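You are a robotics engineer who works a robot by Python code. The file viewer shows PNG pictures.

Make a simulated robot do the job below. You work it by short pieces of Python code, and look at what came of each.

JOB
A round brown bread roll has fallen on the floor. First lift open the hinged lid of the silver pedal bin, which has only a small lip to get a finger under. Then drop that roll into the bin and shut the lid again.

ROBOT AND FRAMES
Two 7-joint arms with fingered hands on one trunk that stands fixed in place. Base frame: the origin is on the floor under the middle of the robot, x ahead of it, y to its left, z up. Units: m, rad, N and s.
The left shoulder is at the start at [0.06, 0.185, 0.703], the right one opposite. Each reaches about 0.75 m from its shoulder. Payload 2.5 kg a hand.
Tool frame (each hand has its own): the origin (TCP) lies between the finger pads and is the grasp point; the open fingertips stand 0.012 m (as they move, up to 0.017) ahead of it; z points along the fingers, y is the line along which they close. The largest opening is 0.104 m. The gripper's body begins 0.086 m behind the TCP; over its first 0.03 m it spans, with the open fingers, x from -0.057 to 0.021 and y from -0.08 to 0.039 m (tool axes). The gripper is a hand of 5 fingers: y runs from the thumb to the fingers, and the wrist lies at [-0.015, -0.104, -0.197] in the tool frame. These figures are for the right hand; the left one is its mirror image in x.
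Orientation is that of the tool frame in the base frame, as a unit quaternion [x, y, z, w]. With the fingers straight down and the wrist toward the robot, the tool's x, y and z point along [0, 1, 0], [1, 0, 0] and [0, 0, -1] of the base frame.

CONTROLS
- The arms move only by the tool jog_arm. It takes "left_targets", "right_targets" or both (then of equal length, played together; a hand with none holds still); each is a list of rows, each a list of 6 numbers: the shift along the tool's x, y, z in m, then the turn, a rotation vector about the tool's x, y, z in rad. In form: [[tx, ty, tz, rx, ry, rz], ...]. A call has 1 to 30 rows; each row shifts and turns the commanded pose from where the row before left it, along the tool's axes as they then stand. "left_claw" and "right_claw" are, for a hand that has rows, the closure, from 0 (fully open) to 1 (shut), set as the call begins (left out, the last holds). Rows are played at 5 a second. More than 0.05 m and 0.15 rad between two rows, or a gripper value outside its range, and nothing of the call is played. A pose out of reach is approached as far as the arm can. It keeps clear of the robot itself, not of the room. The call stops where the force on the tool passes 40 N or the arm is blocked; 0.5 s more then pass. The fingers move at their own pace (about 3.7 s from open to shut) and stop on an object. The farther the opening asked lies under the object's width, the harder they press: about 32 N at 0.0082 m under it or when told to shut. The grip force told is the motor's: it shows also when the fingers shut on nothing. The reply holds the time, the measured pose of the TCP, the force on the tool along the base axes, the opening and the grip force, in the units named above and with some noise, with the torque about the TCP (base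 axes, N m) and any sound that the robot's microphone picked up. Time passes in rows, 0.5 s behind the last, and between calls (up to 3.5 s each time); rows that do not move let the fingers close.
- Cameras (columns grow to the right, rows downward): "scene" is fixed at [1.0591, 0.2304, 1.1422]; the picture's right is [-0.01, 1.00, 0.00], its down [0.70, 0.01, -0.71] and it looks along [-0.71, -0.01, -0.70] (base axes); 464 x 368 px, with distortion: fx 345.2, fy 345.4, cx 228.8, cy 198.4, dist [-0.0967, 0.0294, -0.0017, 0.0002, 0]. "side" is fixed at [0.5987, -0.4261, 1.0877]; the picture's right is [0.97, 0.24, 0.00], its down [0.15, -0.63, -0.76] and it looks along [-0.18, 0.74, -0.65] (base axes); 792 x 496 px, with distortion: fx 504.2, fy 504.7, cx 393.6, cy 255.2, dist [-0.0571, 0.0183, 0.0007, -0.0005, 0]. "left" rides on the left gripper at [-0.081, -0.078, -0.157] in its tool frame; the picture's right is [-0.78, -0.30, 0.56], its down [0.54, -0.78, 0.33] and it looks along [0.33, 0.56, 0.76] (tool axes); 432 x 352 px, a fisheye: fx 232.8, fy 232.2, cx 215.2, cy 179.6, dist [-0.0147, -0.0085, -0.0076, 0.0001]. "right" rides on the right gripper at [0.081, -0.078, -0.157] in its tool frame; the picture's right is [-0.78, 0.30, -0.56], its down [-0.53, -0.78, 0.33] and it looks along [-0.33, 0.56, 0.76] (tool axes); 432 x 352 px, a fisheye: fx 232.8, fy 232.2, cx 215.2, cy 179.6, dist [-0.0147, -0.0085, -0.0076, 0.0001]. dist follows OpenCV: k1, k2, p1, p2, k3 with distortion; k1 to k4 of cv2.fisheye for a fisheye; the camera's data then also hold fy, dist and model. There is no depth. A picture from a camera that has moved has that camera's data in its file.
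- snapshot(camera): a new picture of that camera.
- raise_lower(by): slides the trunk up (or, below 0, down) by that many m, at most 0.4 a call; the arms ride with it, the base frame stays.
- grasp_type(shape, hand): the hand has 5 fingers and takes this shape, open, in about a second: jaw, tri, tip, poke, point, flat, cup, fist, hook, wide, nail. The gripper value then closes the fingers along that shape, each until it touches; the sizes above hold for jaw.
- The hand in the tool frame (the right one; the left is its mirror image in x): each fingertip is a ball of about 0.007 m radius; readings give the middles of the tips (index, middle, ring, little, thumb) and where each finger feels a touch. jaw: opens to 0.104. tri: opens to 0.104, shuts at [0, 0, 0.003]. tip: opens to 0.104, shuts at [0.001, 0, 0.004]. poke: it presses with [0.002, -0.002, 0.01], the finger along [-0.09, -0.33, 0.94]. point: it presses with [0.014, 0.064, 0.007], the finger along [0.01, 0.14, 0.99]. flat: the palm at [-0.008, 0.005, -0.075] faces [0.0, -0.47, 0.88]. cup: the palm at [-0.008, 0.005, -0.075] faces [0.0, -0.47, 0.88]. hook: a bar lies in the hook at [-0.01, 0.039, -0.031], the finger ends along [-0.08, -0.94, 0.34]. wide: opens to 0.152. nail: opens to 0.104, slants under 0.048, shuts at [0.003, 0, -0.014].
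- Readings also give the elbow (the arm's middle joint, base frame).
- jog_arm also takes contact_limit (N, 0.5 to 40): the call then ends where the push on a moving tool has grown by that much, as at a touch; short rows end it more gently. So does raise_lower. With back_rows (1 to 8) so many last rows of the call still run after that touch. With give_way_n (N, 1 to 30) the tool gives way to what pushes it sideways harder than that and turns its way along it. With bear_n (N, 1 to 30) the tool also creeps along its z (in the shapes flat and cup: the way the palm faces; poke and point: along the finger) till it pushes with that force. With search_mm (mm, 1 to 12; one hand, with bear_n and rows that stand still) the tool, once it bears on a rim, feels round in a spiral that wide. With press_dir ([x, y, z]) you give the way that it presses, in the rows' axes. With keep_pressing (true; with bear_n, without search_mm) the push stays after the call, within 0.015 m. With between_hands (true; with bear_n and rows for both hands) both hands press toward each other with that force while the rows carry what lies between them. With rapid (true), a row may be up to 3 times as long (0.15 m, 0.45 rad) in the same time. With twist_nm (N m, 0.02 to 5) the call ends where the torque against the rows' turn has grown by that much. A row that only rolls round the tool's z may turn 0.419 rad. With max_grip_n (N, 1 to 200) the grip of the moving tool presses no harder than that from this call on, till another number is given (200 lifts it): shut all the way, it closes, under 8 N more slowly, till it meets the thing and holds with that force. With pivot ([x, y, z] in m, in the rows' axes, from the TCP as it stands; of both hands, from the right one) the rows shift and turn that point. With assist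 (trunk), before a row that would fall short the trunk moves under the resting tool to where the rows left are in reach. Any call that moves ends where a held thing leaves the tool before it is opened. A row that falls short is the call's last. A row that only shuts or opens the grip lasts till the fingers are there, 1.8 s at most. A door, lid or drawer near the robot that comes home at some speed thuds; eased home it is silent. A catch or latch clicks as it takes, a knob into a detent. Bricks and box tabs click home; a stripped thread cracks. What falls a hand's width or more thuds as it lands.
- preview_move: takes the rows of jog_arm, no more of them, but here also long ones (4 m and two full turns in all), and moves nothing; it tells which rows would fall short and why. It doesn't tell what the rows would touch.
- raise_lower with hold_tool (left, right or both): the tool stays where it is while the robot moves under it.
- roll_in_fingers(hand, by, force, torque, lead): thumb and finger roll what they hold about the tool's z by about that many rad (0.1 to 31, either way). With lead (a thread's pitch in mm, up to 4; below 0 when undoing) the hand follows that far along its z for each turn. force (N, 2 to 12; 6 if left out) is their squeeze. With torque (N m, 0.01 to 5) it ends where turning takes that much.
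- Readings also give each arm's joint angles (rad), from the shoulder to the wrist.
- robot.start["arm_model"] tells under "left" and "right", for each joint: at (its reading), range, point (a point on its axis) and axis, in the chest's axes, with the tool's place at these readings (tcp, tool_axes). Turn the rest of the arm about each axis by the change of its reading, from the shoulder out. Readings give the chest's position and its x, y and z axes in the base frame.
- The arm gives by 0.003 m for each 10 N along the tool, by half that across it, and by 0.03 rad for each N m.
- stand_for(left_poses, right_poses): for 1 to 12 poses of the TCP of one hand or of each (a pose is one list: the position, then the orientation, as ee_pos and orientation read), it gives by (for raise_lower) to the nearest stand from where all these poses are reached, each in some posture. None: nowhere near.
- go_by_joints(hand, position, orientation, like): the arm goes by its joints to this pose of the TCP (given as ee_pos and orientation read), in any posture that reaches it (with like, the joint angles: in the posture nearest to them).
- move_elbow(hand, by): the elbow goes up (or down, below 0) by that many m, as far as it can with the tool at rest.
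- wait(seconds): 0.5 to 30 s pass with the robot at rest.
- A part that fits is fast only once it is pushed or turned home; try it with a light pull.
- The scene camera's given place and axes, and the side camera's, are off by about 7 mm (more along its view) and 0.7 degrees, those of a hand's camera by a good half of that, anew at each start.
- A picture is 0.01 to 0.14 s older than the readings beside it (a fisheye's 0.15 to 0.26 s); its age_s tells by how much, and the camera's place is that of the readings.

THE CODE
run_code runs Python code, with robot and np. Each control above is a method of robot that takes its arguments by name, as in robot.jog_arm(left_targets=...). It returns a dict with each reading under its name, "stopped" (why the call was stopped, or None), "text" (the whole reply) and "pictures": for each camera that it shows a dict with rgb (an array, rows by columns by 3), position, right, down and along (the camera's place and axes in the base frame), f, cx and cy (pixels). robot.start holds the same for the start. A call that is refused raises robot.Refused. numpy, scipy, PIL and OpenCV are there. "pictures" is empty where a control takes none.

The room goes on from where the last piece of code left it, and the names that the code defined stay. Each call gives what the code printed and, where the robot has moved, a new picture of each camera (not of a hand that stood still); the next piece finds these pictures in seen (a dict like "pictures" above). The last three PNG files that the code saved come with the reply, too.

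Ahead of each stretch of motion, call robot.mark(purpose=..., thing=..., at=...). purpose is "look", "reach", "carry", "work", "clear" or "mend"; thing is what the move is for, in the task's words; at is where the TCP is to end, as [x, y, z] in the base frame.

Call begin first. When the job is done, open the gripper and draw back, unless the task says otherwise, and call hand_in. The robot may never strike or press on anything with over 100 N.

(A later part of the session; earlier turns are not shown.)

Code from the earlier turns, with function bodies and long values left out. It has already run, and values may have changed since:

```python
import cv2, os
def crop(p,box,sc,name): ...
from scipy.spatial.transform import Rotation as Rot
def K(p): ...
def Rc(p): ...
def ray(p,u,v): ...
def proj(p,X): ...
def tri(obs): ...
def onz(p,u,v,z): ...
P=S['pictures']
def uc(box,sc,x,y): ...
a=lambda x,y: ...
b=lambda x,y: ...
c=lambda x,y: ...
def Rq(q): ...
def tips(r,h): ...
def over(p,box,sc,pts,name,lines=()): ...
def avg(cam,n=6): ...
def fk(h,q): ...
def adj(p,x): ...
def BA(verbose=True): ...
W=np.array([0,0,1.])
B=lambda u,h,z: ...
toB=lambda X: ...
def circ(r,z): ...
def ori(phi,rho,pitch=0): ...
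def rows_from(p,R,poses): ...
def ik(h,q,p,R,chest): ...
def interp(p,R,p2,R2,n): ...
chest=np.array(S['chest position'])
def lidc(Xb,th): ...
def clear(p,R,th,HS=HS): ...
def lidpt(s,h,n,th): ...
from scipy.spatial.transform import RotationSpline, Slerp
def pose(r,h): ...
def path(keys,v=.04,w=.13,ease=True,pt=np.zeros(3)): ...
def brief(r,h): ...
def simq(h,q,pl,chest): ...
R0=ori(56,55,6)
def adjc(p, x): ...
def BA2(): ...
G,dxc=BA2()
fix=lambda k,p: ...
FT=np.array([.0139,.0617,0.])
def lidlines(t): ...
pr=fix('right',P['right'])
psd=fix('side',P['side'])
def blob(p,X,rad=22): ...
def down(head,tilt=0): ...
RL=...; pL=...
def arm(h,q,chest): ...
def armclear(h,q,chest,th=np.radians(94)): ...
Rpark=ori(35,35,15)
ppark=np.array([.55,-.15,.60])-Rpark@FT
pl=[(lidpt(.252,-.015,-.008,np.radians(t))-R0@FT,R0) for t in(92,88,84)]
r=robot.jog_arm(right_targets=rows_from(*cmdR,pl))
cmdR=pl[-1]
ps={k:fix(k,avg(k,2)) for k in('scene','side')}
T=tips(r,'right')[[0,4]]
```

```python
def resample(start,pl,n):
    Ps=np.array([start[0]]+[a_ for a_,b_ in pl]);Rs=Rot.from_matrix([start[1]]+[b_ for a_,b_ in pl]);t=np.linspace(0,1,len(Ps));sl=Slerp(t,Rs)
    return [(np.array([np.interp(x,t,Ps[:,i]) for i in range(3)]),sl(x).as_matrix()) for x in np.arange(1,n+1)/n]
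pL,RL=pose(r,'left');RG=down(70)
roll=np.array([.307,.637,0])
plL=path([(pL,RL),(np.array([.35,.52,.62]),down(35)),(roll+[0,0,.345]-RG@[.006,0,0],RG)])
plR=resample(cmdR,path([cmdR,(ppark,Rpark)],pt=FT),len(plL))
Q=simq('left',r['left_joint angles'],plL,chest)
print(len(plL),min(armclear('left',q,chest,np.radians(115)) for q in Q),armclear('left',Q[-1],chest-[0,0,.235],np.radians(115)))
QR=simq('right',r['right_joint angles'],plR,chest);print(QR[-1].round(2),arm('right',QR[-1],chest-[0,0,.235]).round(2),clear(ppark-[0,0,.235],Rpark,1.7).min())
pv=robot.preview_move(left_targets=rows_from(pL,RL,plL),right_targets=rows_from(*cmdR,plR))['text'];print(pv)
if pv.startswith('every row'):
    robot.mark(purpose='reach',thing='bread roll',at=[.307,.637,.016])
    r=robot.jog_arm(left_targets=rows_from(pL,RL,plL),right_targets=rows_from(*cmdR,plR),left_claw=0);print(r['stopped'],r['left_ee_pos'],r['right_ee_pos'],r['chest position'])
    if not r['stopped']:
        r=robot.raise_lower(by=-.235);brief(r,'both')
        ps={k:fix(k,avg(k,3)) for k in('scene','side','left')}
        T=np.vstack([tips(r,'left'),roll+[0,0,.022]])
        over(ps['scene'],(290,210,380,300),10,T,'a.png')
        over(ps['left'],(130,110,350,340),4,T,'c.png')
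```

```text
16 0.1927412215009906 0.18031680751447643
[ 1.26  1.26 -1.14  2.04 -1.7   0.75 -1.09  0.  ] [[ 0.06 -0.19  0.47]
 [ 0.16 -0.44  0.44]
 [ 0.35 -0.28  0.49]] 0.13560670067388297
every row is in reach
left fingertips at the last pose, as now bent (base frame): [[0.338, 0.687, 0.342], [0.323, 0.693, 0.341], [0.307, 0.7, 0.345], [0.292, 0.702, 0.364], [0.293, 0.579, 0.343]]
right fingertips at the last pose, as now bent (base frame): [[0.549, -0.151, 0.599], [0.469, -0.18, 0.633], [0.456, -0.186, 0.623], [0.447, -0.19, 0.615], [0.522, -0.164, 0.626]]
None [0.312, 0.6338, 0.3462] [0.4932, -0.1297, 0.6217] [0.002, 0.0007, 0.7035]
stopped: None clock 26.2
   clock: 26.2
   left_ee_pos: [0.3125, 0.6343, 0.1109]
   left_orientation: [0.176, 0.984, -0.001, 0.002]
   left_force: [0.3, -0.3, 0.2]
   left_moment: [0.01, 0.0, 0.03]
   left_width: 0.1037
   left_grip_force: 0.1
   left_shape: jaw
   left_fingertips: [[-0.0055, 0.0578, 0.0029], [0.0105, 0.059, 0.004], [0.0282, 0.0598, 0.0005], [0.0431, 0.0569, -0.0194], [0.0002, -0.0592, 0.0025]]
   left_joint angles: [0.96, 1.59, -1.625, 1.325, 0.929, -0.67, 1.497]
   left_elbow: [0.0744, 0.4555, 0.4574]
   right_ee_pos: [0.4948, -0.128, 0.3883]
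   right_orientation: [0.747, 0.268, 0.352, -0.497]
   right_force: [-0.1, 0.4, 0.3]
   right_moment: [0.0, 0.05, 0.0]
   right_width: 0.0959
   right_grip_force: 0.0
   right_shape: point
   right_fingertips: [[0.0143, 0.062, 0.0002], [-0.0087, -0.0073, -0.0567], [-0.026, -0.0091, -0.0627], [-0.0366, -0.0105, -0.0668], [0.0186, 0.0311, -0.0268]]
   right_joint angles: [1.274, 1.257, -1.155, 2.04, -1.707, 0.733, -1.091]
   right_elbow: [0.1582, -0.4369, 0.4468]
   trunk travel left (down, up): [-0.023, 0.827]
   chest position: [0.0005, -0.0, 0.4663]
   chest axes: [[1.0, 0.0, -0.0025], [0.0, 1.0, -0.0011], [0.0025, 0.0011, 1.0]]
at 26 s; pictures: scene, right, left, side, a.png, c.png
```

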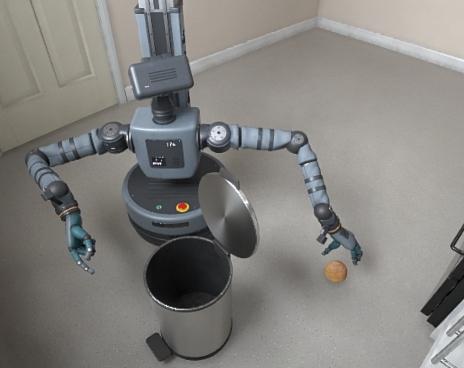

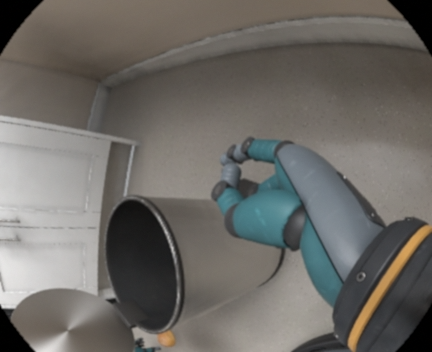

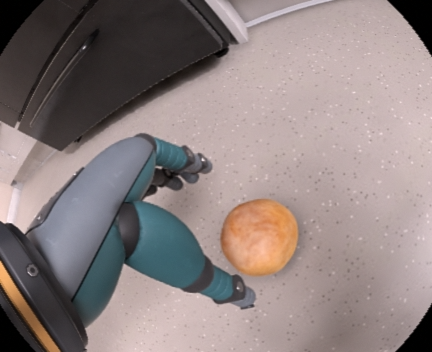

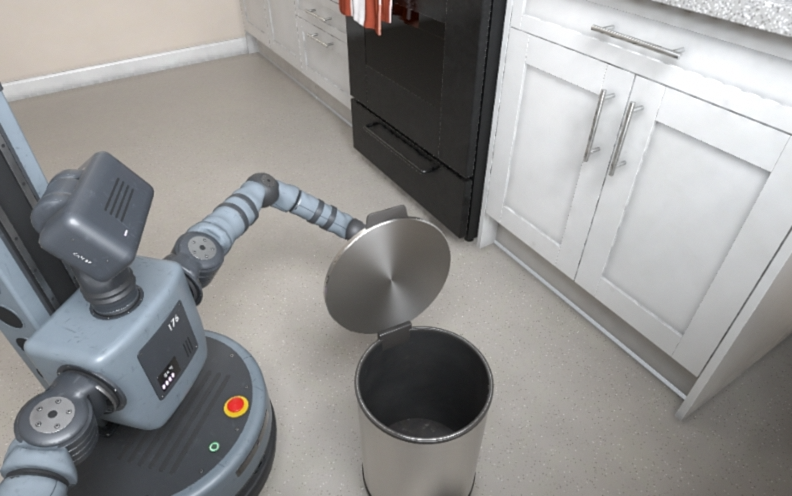

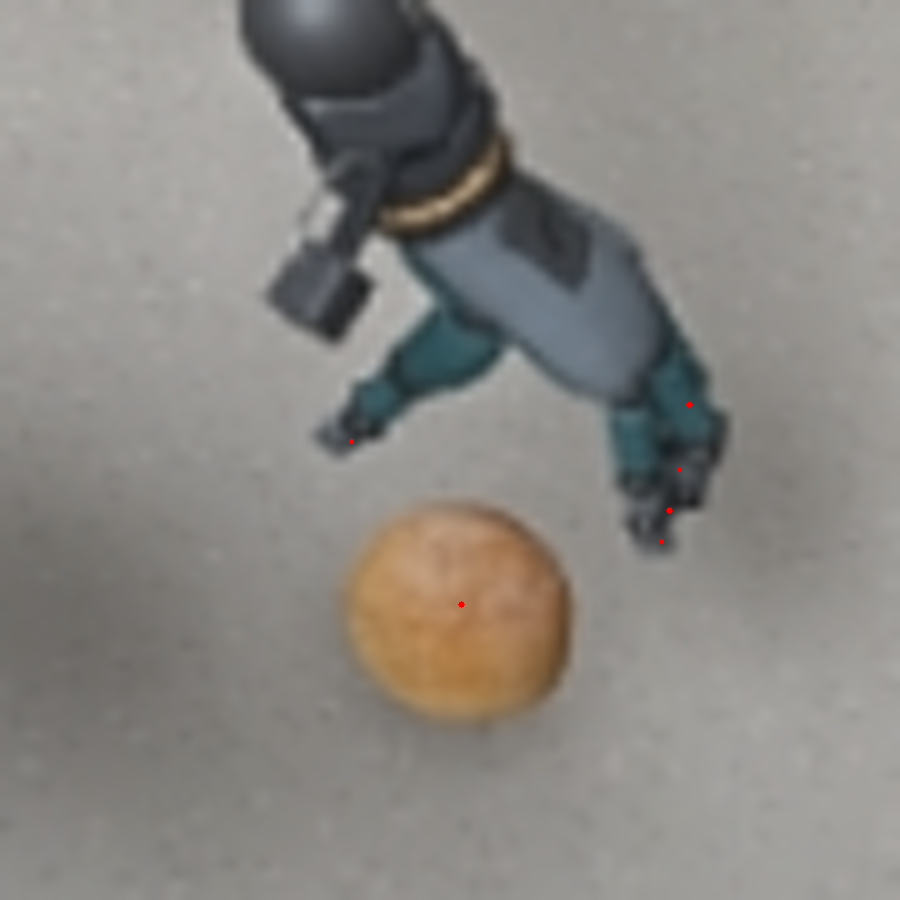

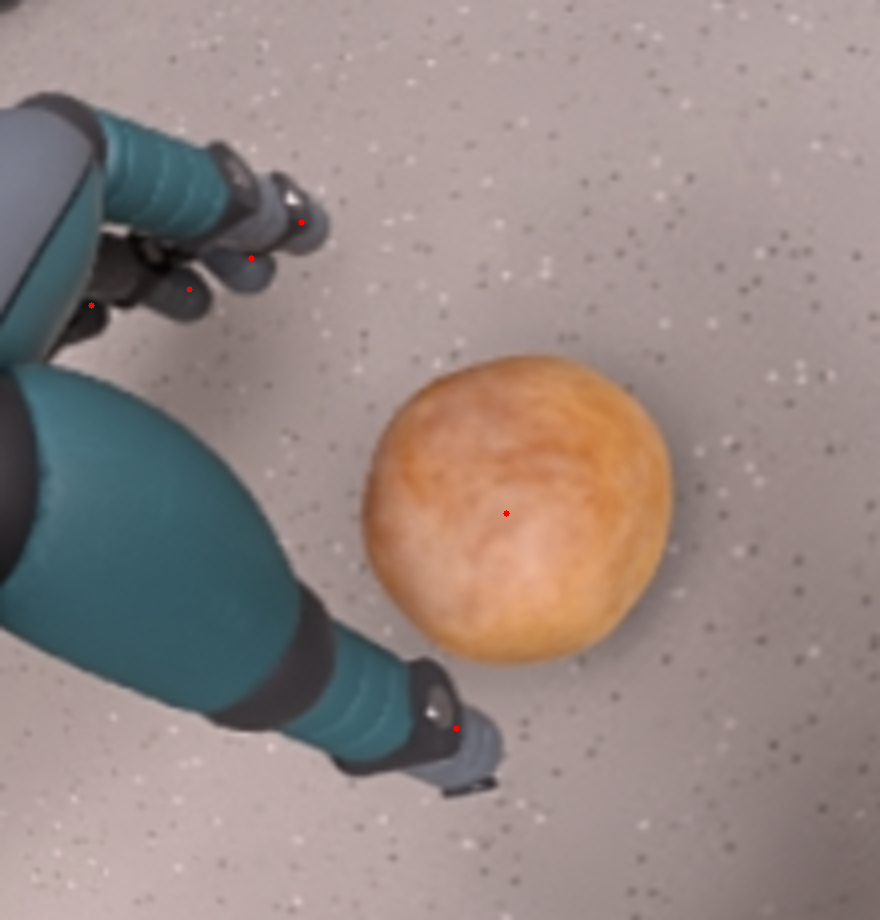

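```python
pL,RL=pose(r,'left')
for p_ in (ps['left'],seen['left']):
    D=blob(p_,roll+[0,0,.022],rad=50)
    for z in(.015,.022):
        Xs=p_['position']+D*((z-p_['position'][2])/D[:,2:3]);Xt=(Xs-pL)@RL
        print(z,Xt.min(0).round(4),Xt.max(0).round(4),((Xt.min(0)+Xt.max(0))/2).round(4))
print(robot.preview_move(left_targets=rows_from(pL,RL,[(np.r_[pL[:2],.016],RG)]))['text'])
```

```text
centre [0.3104 0.6348 0.022 ] w 0.0881 h 0.0854 elev 65.0 across [ 0.89  0.45 -0.  ]
0.015 [-0.0412 -0.0429  0.0956] [0.0565 0.0528 0.0961] [0.0076 0.005  0.0959]
0.022 [-0.0423 -0.0438  0.0887] [0.0526 0.0492 0.0891] [0.0052 0.0027 0.0889]
centre [0.3118 0.6325 0.022 ] w 0.0901 h 0.0873 elev 66.0 across [ 0.89  0.45 -0.  ]
0.015 [-0.0443 -0.0457  0.0956] [0.0554 0.052  0.0961] [0.0056 0.0032 0.0959]
0.022 [-0.0453 -0.0466  0.0887] [0.0516 0.0484 0.0891] [0.0031 0.0009 0.0889]
every row is in reach
left fingertips at the last pose, as now bent (base frame): [[0.338, 0.687, 0.012], [0.322, 0.694, 0.011], [0.306, 0.7, 0.015], [0.291, 0.702, 0.034], [0.293, 0.579, 0.013]]
at 26 s; pictures: scene, side
```

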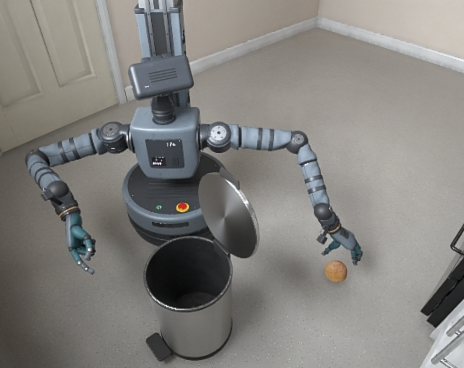

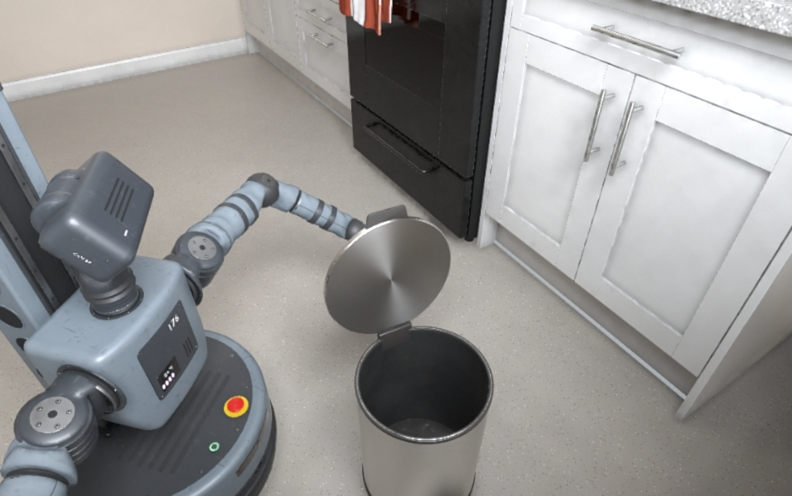

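```python
tgt=np.r_[pL[:2],0]+RG@[-.002,.001,0]
pl=[(tgt+[0,0,z],RG) for z in(.098,.078,.058,.042,.031,.023,.0185)]
r=robot.jog_arm(left_targets=rows_from(pL,RL,pl));brief(r,'left');cmdL=pl[-1]
if not r['stopped'] and np.linalg.norm(r['left_force'])<4:
    r=robot.jog_arm(left_targets=[[0]*6]*2,left_claw=1,max_grip_n=10);brief(r,'left')
```

```text
stopped: None clock 27.9
   left_ee_pos: [0.3147, 0.6335, 0.0174]
   left_orientation: [0.172, 0.985, 0.001, 0.001]
   left_force: [0.0, 0.1, -0.5]
   left_moment: [0.02, 0.0, -0.03]
   left_width: 0.1037
   left_grip_force: 0.1
   left_shape: jaw
   left_fingertips: [[-0.0055, 0.0578, 0.0029], [0.0105, 0.059, 0.004], [0.0282, 0.0598, 0.0005], [0.0431, 0.0569, -0.0194], [0.0002, -0.0592, 0.0025]]
   left_joint angles: [0.833, 1.307, -1.791, 0.991, 0.86, -0.445, 1.74]
   left_elbow: [0.1236, 0.4429, 0.4029]
   left joints allow a turn about the tool's z of: [0.349, -0.873]
   trunk travel left (down, up): [-0.023, 0.827]
   chest position: [0.0005, -0.0, 0.4664]
stopped: None clock 33.4
   left_ee_pos: [0.3146, 0.6336, 0.0173]
   left_orientation: [0.172, 0.985, 0.001, 0.001]
   left_force: [-0.7, 0.3, -0.3]
   left_mean force: [0.05, 0.05, 0.0]
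   left_moment: [-0.04, -0.03, 0.01]
   left_width: 0.0045
   left_grip_force: 10.2
   left_shape: jaw
   left_fingertips: [[-0.0068, 0.0006, 0.0027], [0.0113, -0.0004, 0.004], [0.0279, 0.0003, 0.0012], [0.0428, 0.0026, -0.0117], [-0.0002, -0.0265, 0.003]]
   left_joint angles: [0.833, 1.307, -1.789, 0.991, 0.86, -0.447, 1.742]
   left_elbow: [0.1236, 0.4429, 0.4029]
   left joints allow a turn about the tool's z of: [0.349, -0.873]
   trunk travel left (down, up): [-0.023, 0.827]
   chest position: [0.0006, -0.0, 0.4664]
at 33 s; pictures: scene, left, side
```

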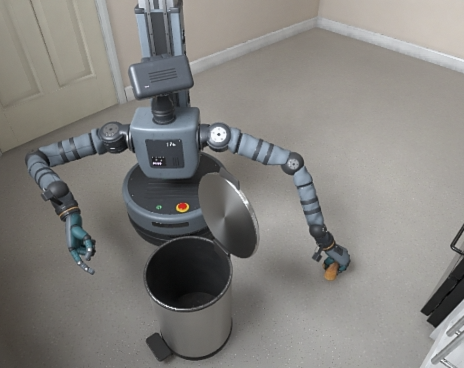

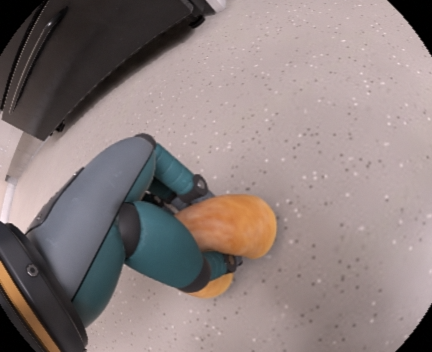

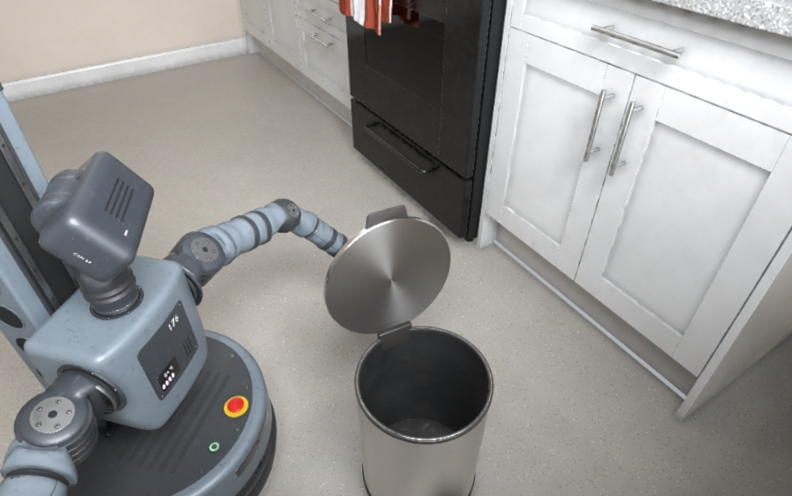

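```python
ps={k:fix(k,avg(k,3)) for k in('scene','left','right')}
T=tips(r,'left')
over(ps['scene'],(300,225,370,295),12,T,'a.png')
over(ps['left'],(130,150,300,320),5,T,'b.png')
over(ps['right'],(120,310,200,352),12,T,'c.png')
s_=robot.snapshot(camera='left');print(s_['text'])
```

```text
taken
at 33 s; pictures: a.png, b.png, c.png
```

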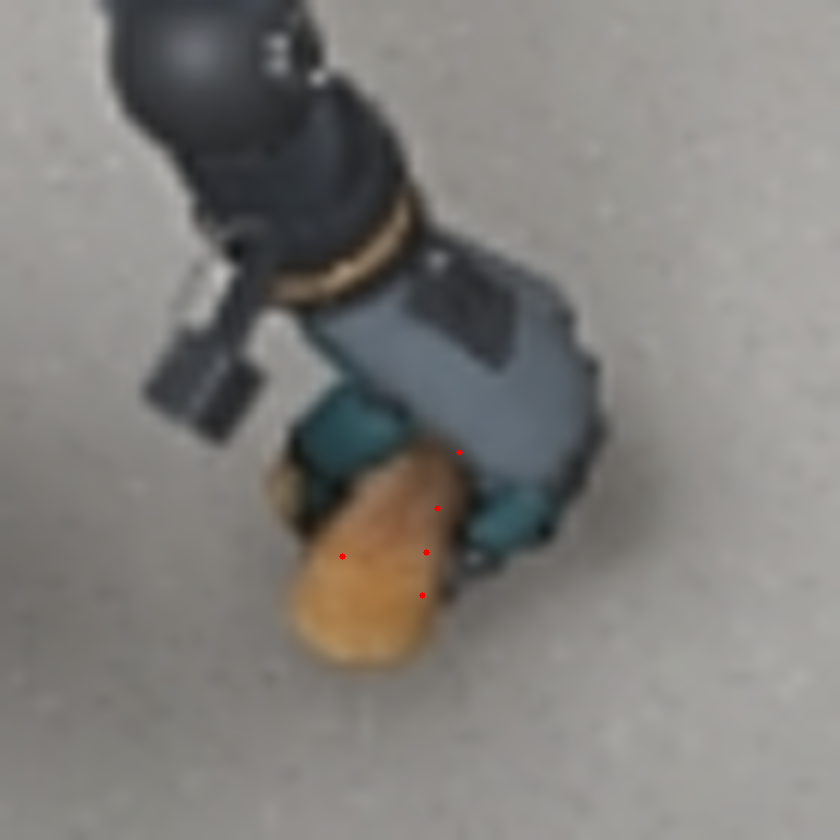

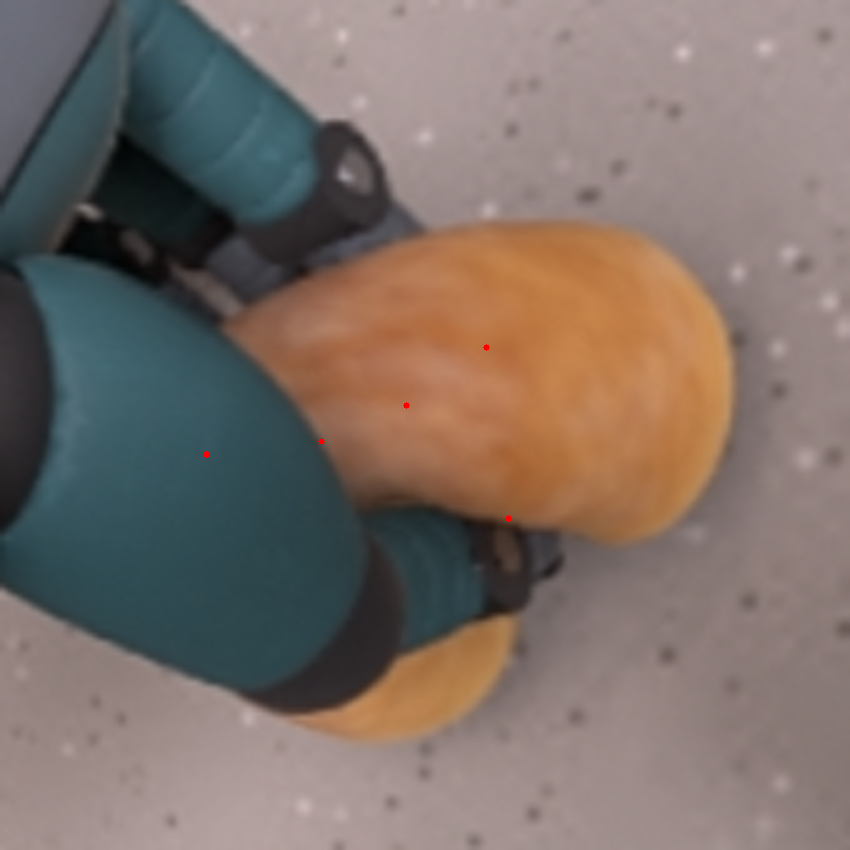

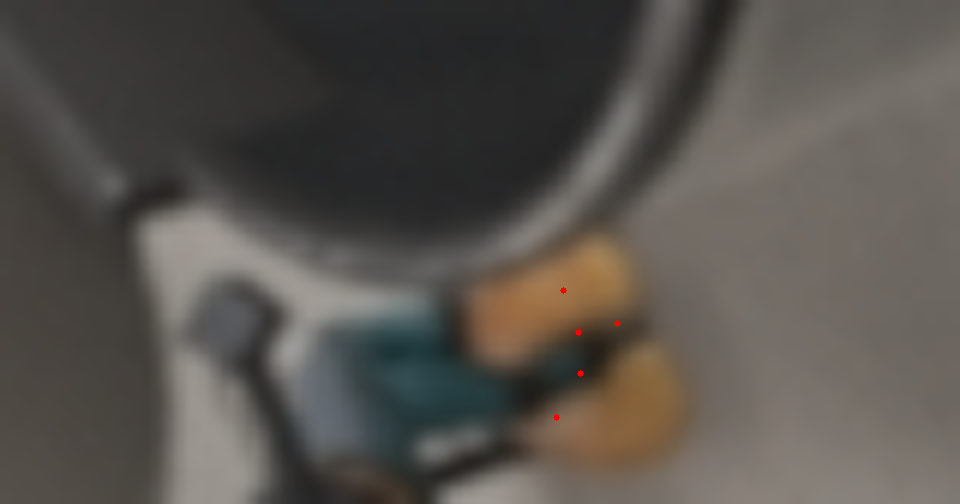

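```python
robot.mark(purpose='mend',thing='bread roll',at=[float(v) for v in cmdL[0]])
r=robot.jog_arm(left_targets=[[0]*6],left_claw=.58);brief(r,'left')
ps={k:fix(k,avg(k,2)) for k in('scene','left','right')}
T=tips(r,'left')
over(ps['left'],(130,150,300,320),5,T,'b.png')
over(ps['right'],(120,310,200,352),12,T,'c.png')
```

```text
stopped: None clock 34.6
   left_ee_pos: [0.3147, 0.6336, 0.0175]
   left_orientation: [0.172, 0.985, 0.001, 0.001]
   left_force: [0.9, -0.2, 0.0]
   left_mean force: [0.06, 0.25, -0.32]
   left_moment: [-0.01, -0.02, 0.0]
   left_width: 0.0443
   left_grip_force: 0.1
   left_shape: jaw
   left_fingertips: [[-0.0058, 0.0291, 0.0034], [0.011, 0.029, 0.0044], [0.027, 0.0288, -0.0002], [0.0428, 0.031, -0.0123], [-0.0001, -0.0298, 0.0029]]
   left_joint angles: [0.833, 1.307, -1.789, 0.991, 0.86, -0.447, 1.74]
   left_elbow: [0.1236, 0.4429, 0.4029]
   left joints allow a turn about the tool's z of: [0.349, -0.873]
   trunk travel left (down, up): [-0.023, 0.827]
   chest position: [0.0005, -0.0, 0.4664]
at 35 s; pictures: scene, left, side, b.png, c.png
```

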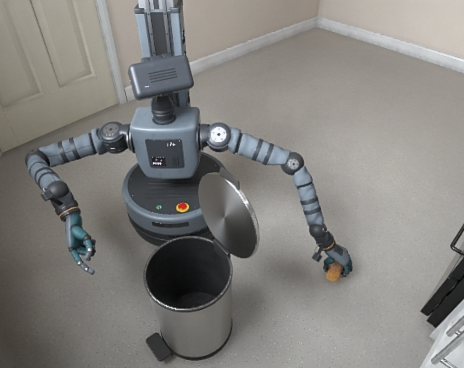

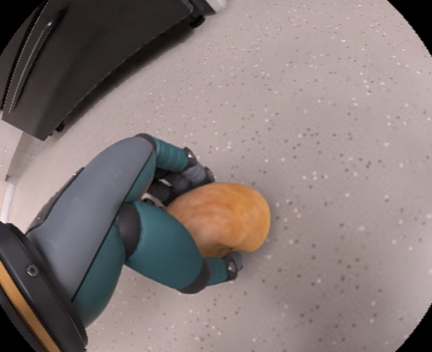

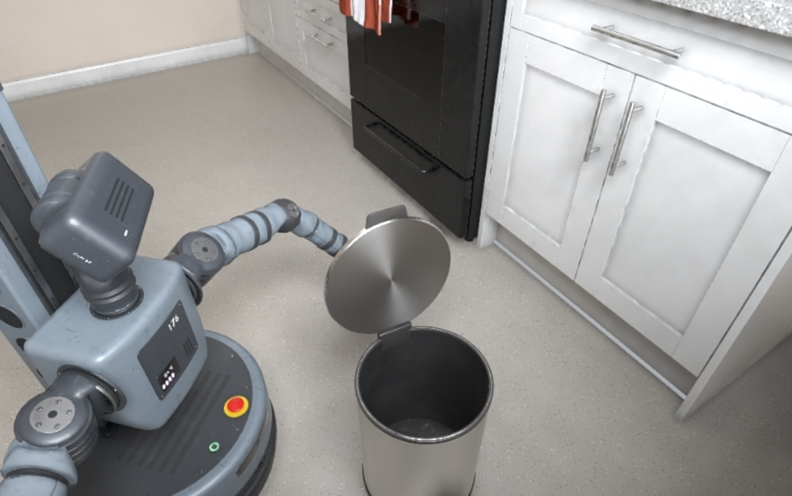

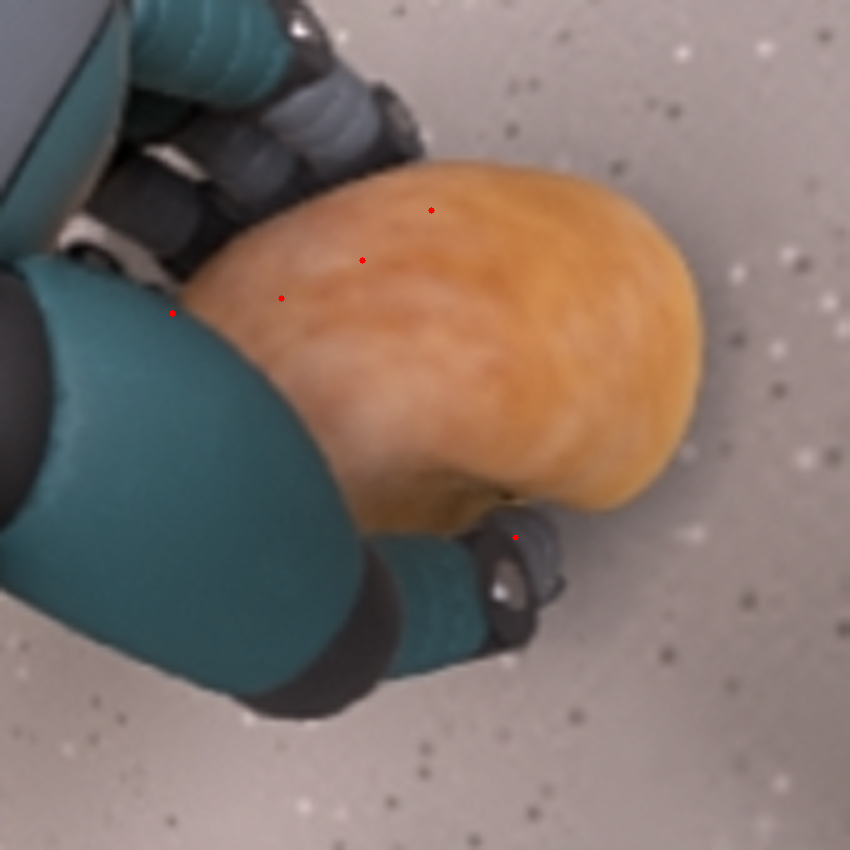

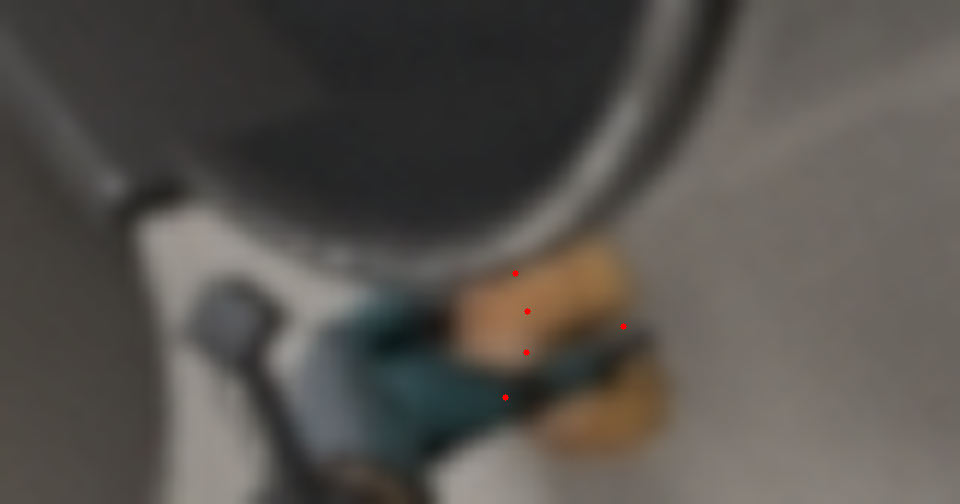

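```python
r=robot.jog_arm(left_targets=[[0]*6],left_claw=.73,max_grip_n=5);brief(r,'left')
```

```text
stopped: None clock 35.9
   left_ee_pos: [0.3145, 0.6337, 0.0174]
   left_orientation: [0.171, 0.985, 0.001, 0.001]
   left_force: [1.0, -1.0, -0.2]
   left_mean force: [0.04, -0.71, 0.1]
   left_moment: [0.04, 0.03, 0.0]
   left_width: 0.0298
   left_grip_force: 5.4
   left_shape: jaw
   left_fingertips: [[-0.0056, 0.022, 0.0029], [0.0113, 0.0198, 0.0039], [0.0275, 0.0184, 0.0002], [0.0425, 0.0189, -0.0114], [-0.0001, -0.0211, 0.0021]]
   left_joint angles: [0.833, 1.307, -1.789, 0.991, 0.86, -0.447, 1.74]
   left_elbow: [0.1236, 0.4429, 0.4029]
   left joints allow a turn about the tool's z of: [0.349, -0.873]
   trunk travel left (down, up): [-0.023, 0.827]
   chest position: [0.0005, -0.0, 0.4664]
at 36 s; pictures: scene, left, side
```

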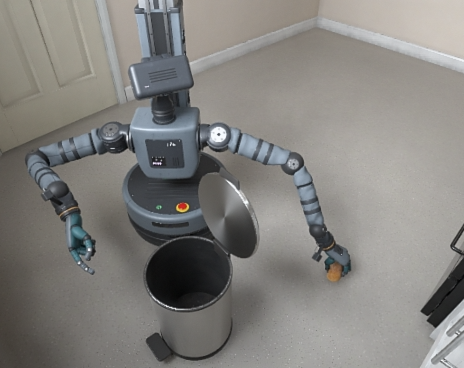

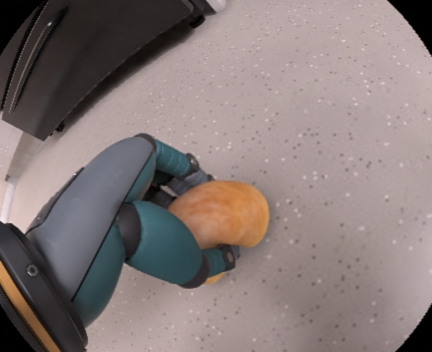

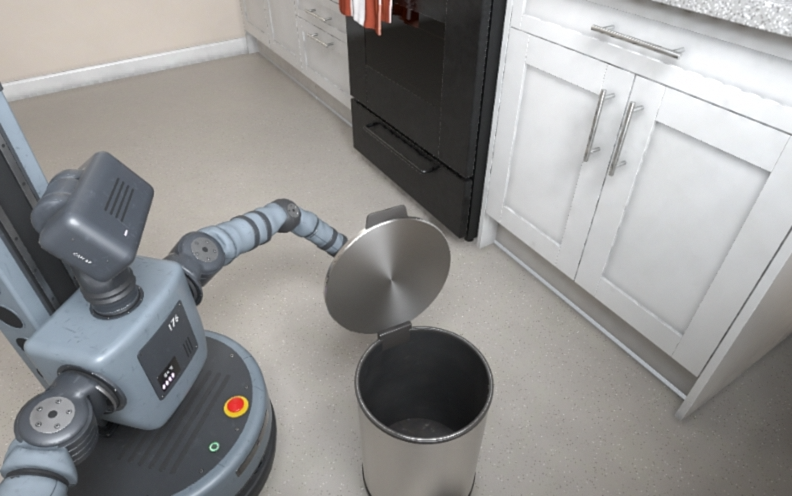

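```python
robot.mark(purpose='carry',thing='bread roll',at=[float(v) for v in B(.01,0,.40)])
pl=[(cmdL[0]+[0,0,z],RG) for z in(.006,.018,.034,.048,.055)]
r=robot.jog_arm(left_targets=rows_from(*cmdL,pl));brief(r,'left');cmdL=pl[-1]
HL=np.array([[-.081,-.078,-.157,.03],[.015,-.104,-.197,.05],[0,0,-.01,.035],[.035,0,-.01,.03],[-.035,0,-.01,.03],[.043,.057,-.019,.008],[.048,.025,-.078,.012],[.015,-.04,-.12,.04],[0,-.06,0,.008],[.028,.06,0,.008]])
t96=np.radians(96)
for up in(.28,.33,.38):
  for hd in (39,50):
    ch=np.array(r['chest position'])+[0,0,up];st=(cmdL[0]+[0,0,up],RG)
    plC=path([st,(np.array([.35,.48,.60]),down(60)),(np.array([.445,.225,.69]),down(hd+3)),(B(.012,-.005,.57),down(hd)),(B(.012,-.005,.40),down(hd))])
    Q=simq('left',r['left_joint angles'],plC,ch)
    print(up,hd,len(plC),'err',Q[:,7].max().round(2),'j6',Q[:,5].min().round(2),'arm',round(min(armclear('left',q,ch,t96) for q in Q),3),'hand',round(min(clear(a_,b_,t96,HL).min() for a_,b_ in plC[:-3]),3),Q[-1].round(2))
```

```text
stopped: None clock 37.4
   left_ee_pos: [0.3154, 0.6345, 0.0732]
   left_orientation: [0.171, 0.985, 0.001, 0.0]
   left_force: [-0.4, -0.5, -0.7]
   left_moment: [-0.02, -0.03, 0.0]
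   left_width: 0.0246
   left_grip_force: 0.8
   left_shape: jaw
   left_fingertips: [[-0.0059, 0.0209, 0.0042], [0.0105, 0.0197, 0.0039], [0.0272, 0.0161, -0.0004], [0.0427, 0.0163, -0.011], [-0.0001, -0.023, 0.0042]]
   left_joint angles: [0.937, 1.485, -1.717, 1.215, 0.878, -0.59, 1.614]
   left_elbow: [0.0929, 0.45, 0.4422]
   left joints allow a turn about the tool's z of: [0.349, -1.047]
   trunk travel left (down, up): [-0.023, 0.827]
   chest position: [0.0005, 0.0001, 0.4664]
0.28 39 27 err 0.03 j6 -2.01 arm 0.01 hand 0.037 [ 1.32  0.31 -1.76  1.38  0.75 -1.46  1.93  0.  ]
0.28 50 27 err 0.04 j6 -2.01 arm 0.026 hand 0.038 [ 1.41  0.21 -1.9   1.27  0.94 -1.48  2.11  0.  ]
0.33 39 26 err 0.01 j6 -2.01 arm 0.02 hand 0.037 [ 1.14  0.27 -1.65  1.25  0.58 -1.41  1.88  0.  ]
0.33 50 26 err 0.02 j6 -2.01 arm 0.034 hand 0.038 [ 1.23  0.17 -1.82  1.13  0.78 -1.43  2.07  0.  ]
0.38 39 25 err 0.0 j6 -1.95 arm 0.037 hand 0.037 [ 1.01  0.2  -1.62  1.06  0.48 -1.3   1.86  0.  ]
0.38 50 25 err 0.01 j6 -2.01 arm 0.05 hand 0.038 [ 1.07  0.1  -1.72  0.92  0.62 -1.35  2.01  0.  ]
at 37 s; pictures: scene, left, side
```

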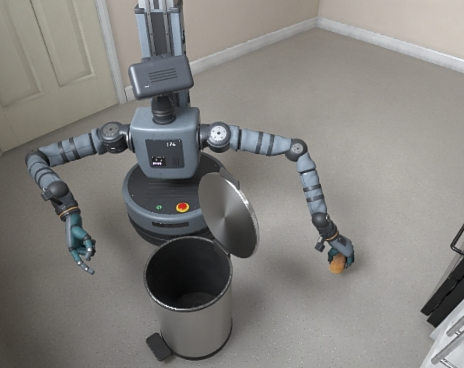

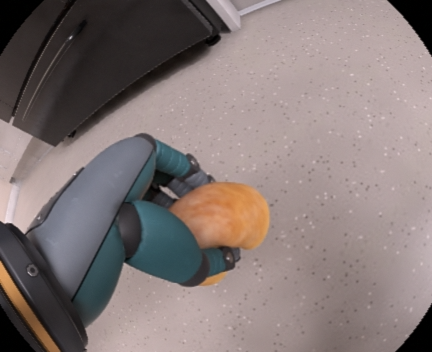

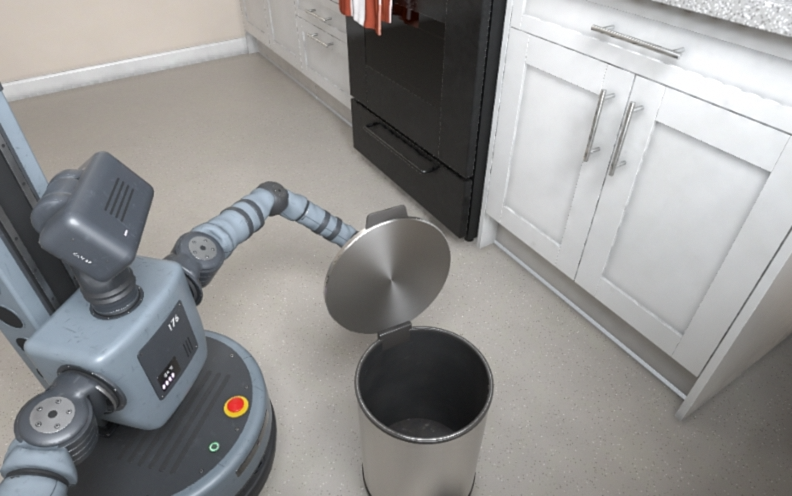

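```python
pl=[(cmdL[0]+[0,0,z],RG) for z in(.005,.014,.024,.03)]
r=robot.jog_arm(left_targets=rows_from(*cmdL,pl),left_claw=.83);print(r['stopped'],r['left_width'],r['left_grip_force'],r['left_fingertips']);cmdL=pl[-1]
if not r['stopped'] and r['left_grip_force']>1.5:
    r=robot.raise_lower(by=.38);brief(r,'both')
```

```text
None 0.0242 5.4 [[-0.0054, 0.0193, 0.0041], [0.0111, 0.0165, 0.0038], [0.0285, 0.0147, 0.0015], [0.0421, 0.015, -0.0123], [-0.0006, -0.0185, 0.0019]]
stopped: None clock 43.9
   clock: 43.9
   left_ee_pos: [0.3164, 0.6343, 0.4827]
   left_orientation: [0.172, 0.985, 0.001, 0.0]
   left_force: [-0.2, -0.1, -1.0]
   left_moment: [0.02, 0.02, 0.02]
   left_width: 0.0238
   left_grip_force: 5.2
   left_shape: jaw
   left_fingertips: [[-0.006, 0.0178, 0.003], [0.011, 0.0164, 0.0045], [0.0275, 0.0139, 0.0017], [0.0421, 0.015, -0.0123], [-0.0006, -0.0185, 0.0019]]
   left_joint angles: [0.965, 1.564, -1.651, 1.306, 0.906, -0.665, 1.536]
   left_elbow: [0.0761, 0.4558, 0.8324]
   right_ee_pos: [0.4941, -0.1295, 0.7662]
   right_orientation: [0.747, 0.269, 0.35, -0.497]
   right_force: [-0.2, 1.1, 0.0]
   right_moment: [0.02, -0.02, -0.06]
   right_width: 0.0959
   right_grip_force: 0.0
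   right_shape: point
   right_fingertips: [[0.0143, 0.062, 0.0002], [-0.0087, -0.0073, -0.0567], [-0.026, -0.0091, -0.0627], [-0.0366, -0.0105, -0.0668], [0.0186, 0.0311, -0.0268]]
   right_joint angles: [1.265, 1.26, -1.15, 2.046, -1.709, 0.73, -1.091]
   right_elbow: [0.1583, -0.4412, 0.8229]
   trunk travel left (down, up): [-0.403, 0.447]
   chest position: [0.0018, 0.0016, 0.8477]
   chest axes: [[1.0, 0.0, -0.0026], [0.0, 1.0, -0.0012], [0.0026, 0.0012, 1.0]]
at 44 s; pictures: scene, right, left, side
```

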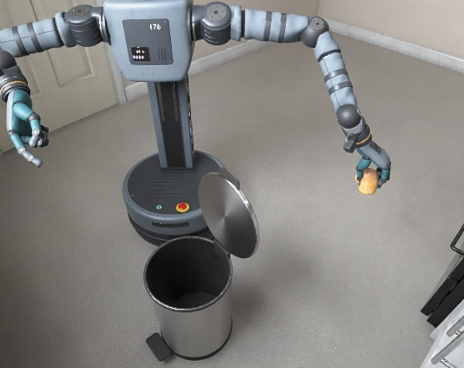

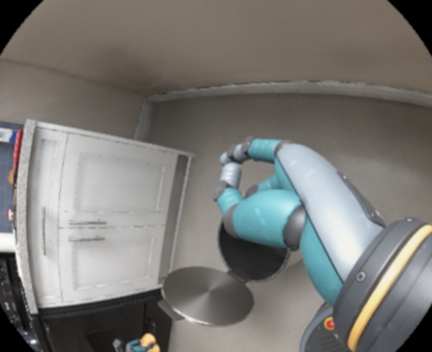

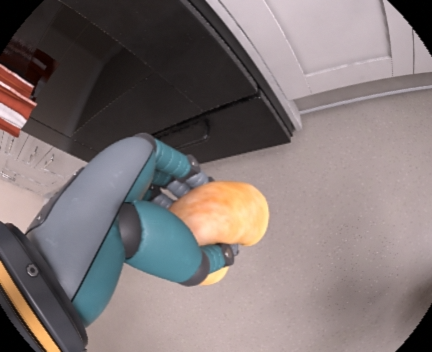

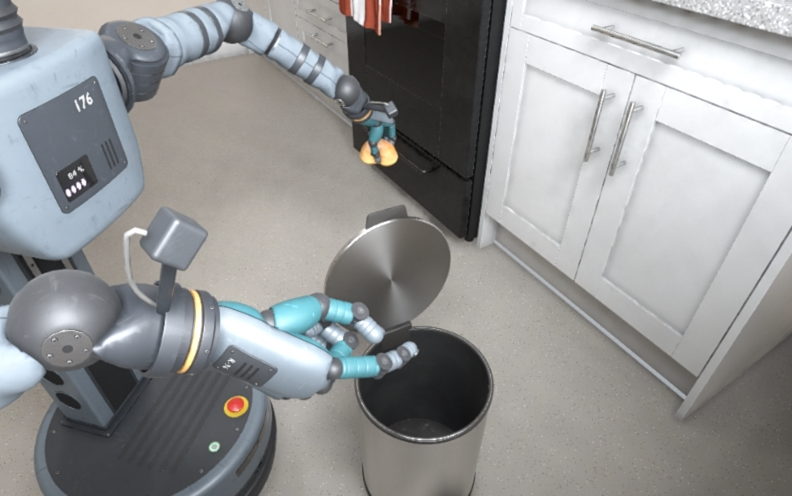

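```python
chest=np.array(r['chest position']);st=pose(r,'left');RD=down(43)
plC=path([st,(np.array([.355,.48,.61]),down(59)),(np.array([.45,.23,.69]),down(46)),(B(.012,0,.57),RD),(B(.008,0,.40),RD)],v=.036)
Q=simq('left',r['left_joint angles'],plC,chest)
print(len(plC),'err',Q[:,7].max().round(2),'j6',Q[:,5].min().round(2),'arm',round(min(armclear('left',q,chest,t96) for q in Q),3),'hand',round(min(clear(a_,b_,t96,HL).min() for a_,b_ in plC[:-3]),3),Q[-1].round(2))
pv=robot.preview_move(left_targets=rows_from(*st,plC))['text'];print(pv)
if pv.startswith('every row'):
    r=robot.jog_arm(left_targets=rows_from(*st,plC));brief(r,'left');cmdL=plC[-1];print(toB(r['left_ee_pos']))
```

```text
27 err 0.0 j6 -1.99 arm 0.036 hand 0.038 [ 1.01  0.18 -1.6   1.02  0.48 -1.33  1.89  0.  ]
every row is in reach
left fingertips at the last pose, as now bent (base frame): [[0.547, 0.109, 0.395], [0.534, 0.12, 0.396], [0.521, 0.131, 0.399], [0.512, 0.143, 0.412], [0.517, 0.087, 0.398]]
stopped: None clock 50.4
   left_ee_pos: [0.53, 0.1013, 0.4007]
   left_orientation: [0.397, 0.918, 0.0, -0.001]
   left_force: [0.4, 0.2, 0.0]
   left_moment: [-0.02, -0.01, -0.01]
   left_width: 0.0238
   left_grip_force: 5.5
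   left_shape: jaw
   left_fingertips: [[-0.006, 0.0178, 0.003], [0.011, 0.0164, 0.0045], [0.0275, 0.0139, 0.0017], [0.0421, 0.015, -0.0123], [-0.0006, -0.0185, 0.0019]]
   left_joint angles: [1.1, 0.18, -1.785, 1.021, 0.623, -1.272, 1.979]
   left_elbow: [0.2984, 0.2143, 0.7204]
   left joints allow a turn about the tool's z of: [1.396, -0.524]
   trunk travel left (down, up): [-0.403, 0.447]
   chest position: [0.0027, -0.0024, 0.8478]
[ 0.00747876 -0.00019539  0.4007    ]
at 50 s; pictures: scene, left, side
```

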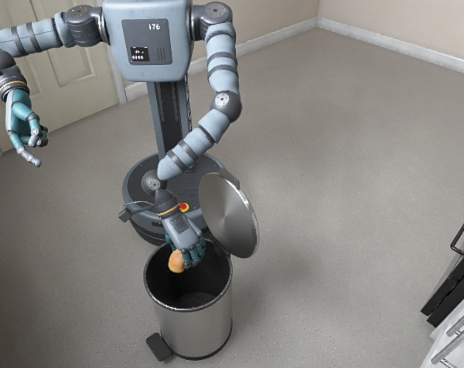

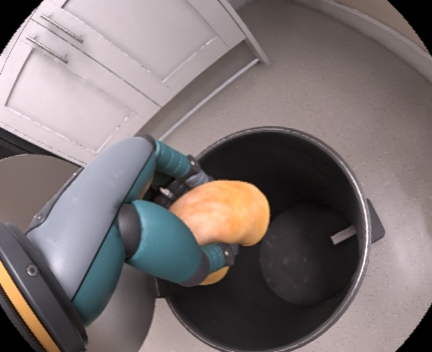

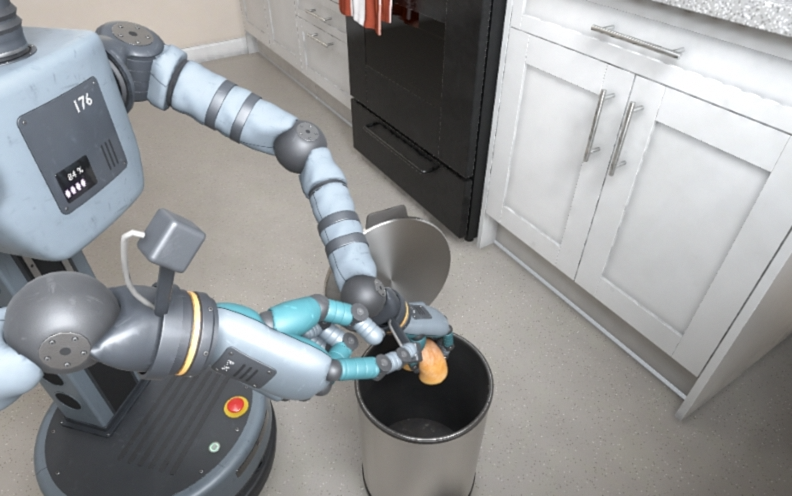

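```python
robot.mark(purpose='clear',thing='bread roll',at=[float(v) for v in cmdL[0]])
r=robot.jog_arm(left_targets=[[0]*6],left_claw=0);brief(r,'left')
ps={k:fix(k,avg(k,3)) for k in('scene','side','left','right')}
over(ps['scene'],(140,150,290,310),6,[],'a.png',lidlines(96))
over(ps['side'],(290,180,510,450),4,[],'b.png',lidlines(96))
over(ps['right'],(140,230,300,340),6,[],'c.png',lidlines(96))
```

```text
stopped: None clock 51.5
   left_ee_pos: [0.5309, 0.1005, 0.4]
   left_orientation: [0.397, 0.918, 0.0, -0.001]
   left_force: [-0.4, 0.1, 0.1]
   left_mean force: [0.17, 0.31, 0.0]
   left_moment: [0.01, 0.01, -0.04]
   left_width: 0.0985
   left_grip_force: 0.1
   left_shape: jaw
   left_fingertips: [[-0.0067, 0.054, 0.0035], [0.0115, 0.0584, 0.004], [0.0258, 0.0591, 0.0006], [0.0435, 0.0562, -0.0196], [0.0009, -0.0587, 0.0017]]
   left_joint angles: [1.098, 0.178, -1.785, 1.018, 0.621, -1.271, 1.981]
   left_elbow: [0.2997, 0.2125, 0.7215]
   left joints allow a turn about the tool's z of: [1.396, -0.524]
   trunk travel left (down, up): [-0.403, 0.447]
   chest position: [0.0027, -0.0024, 0.8478]
   heard: thud
at 52 s; pictures: scene, left, side, a.png, b.png, c.png
```

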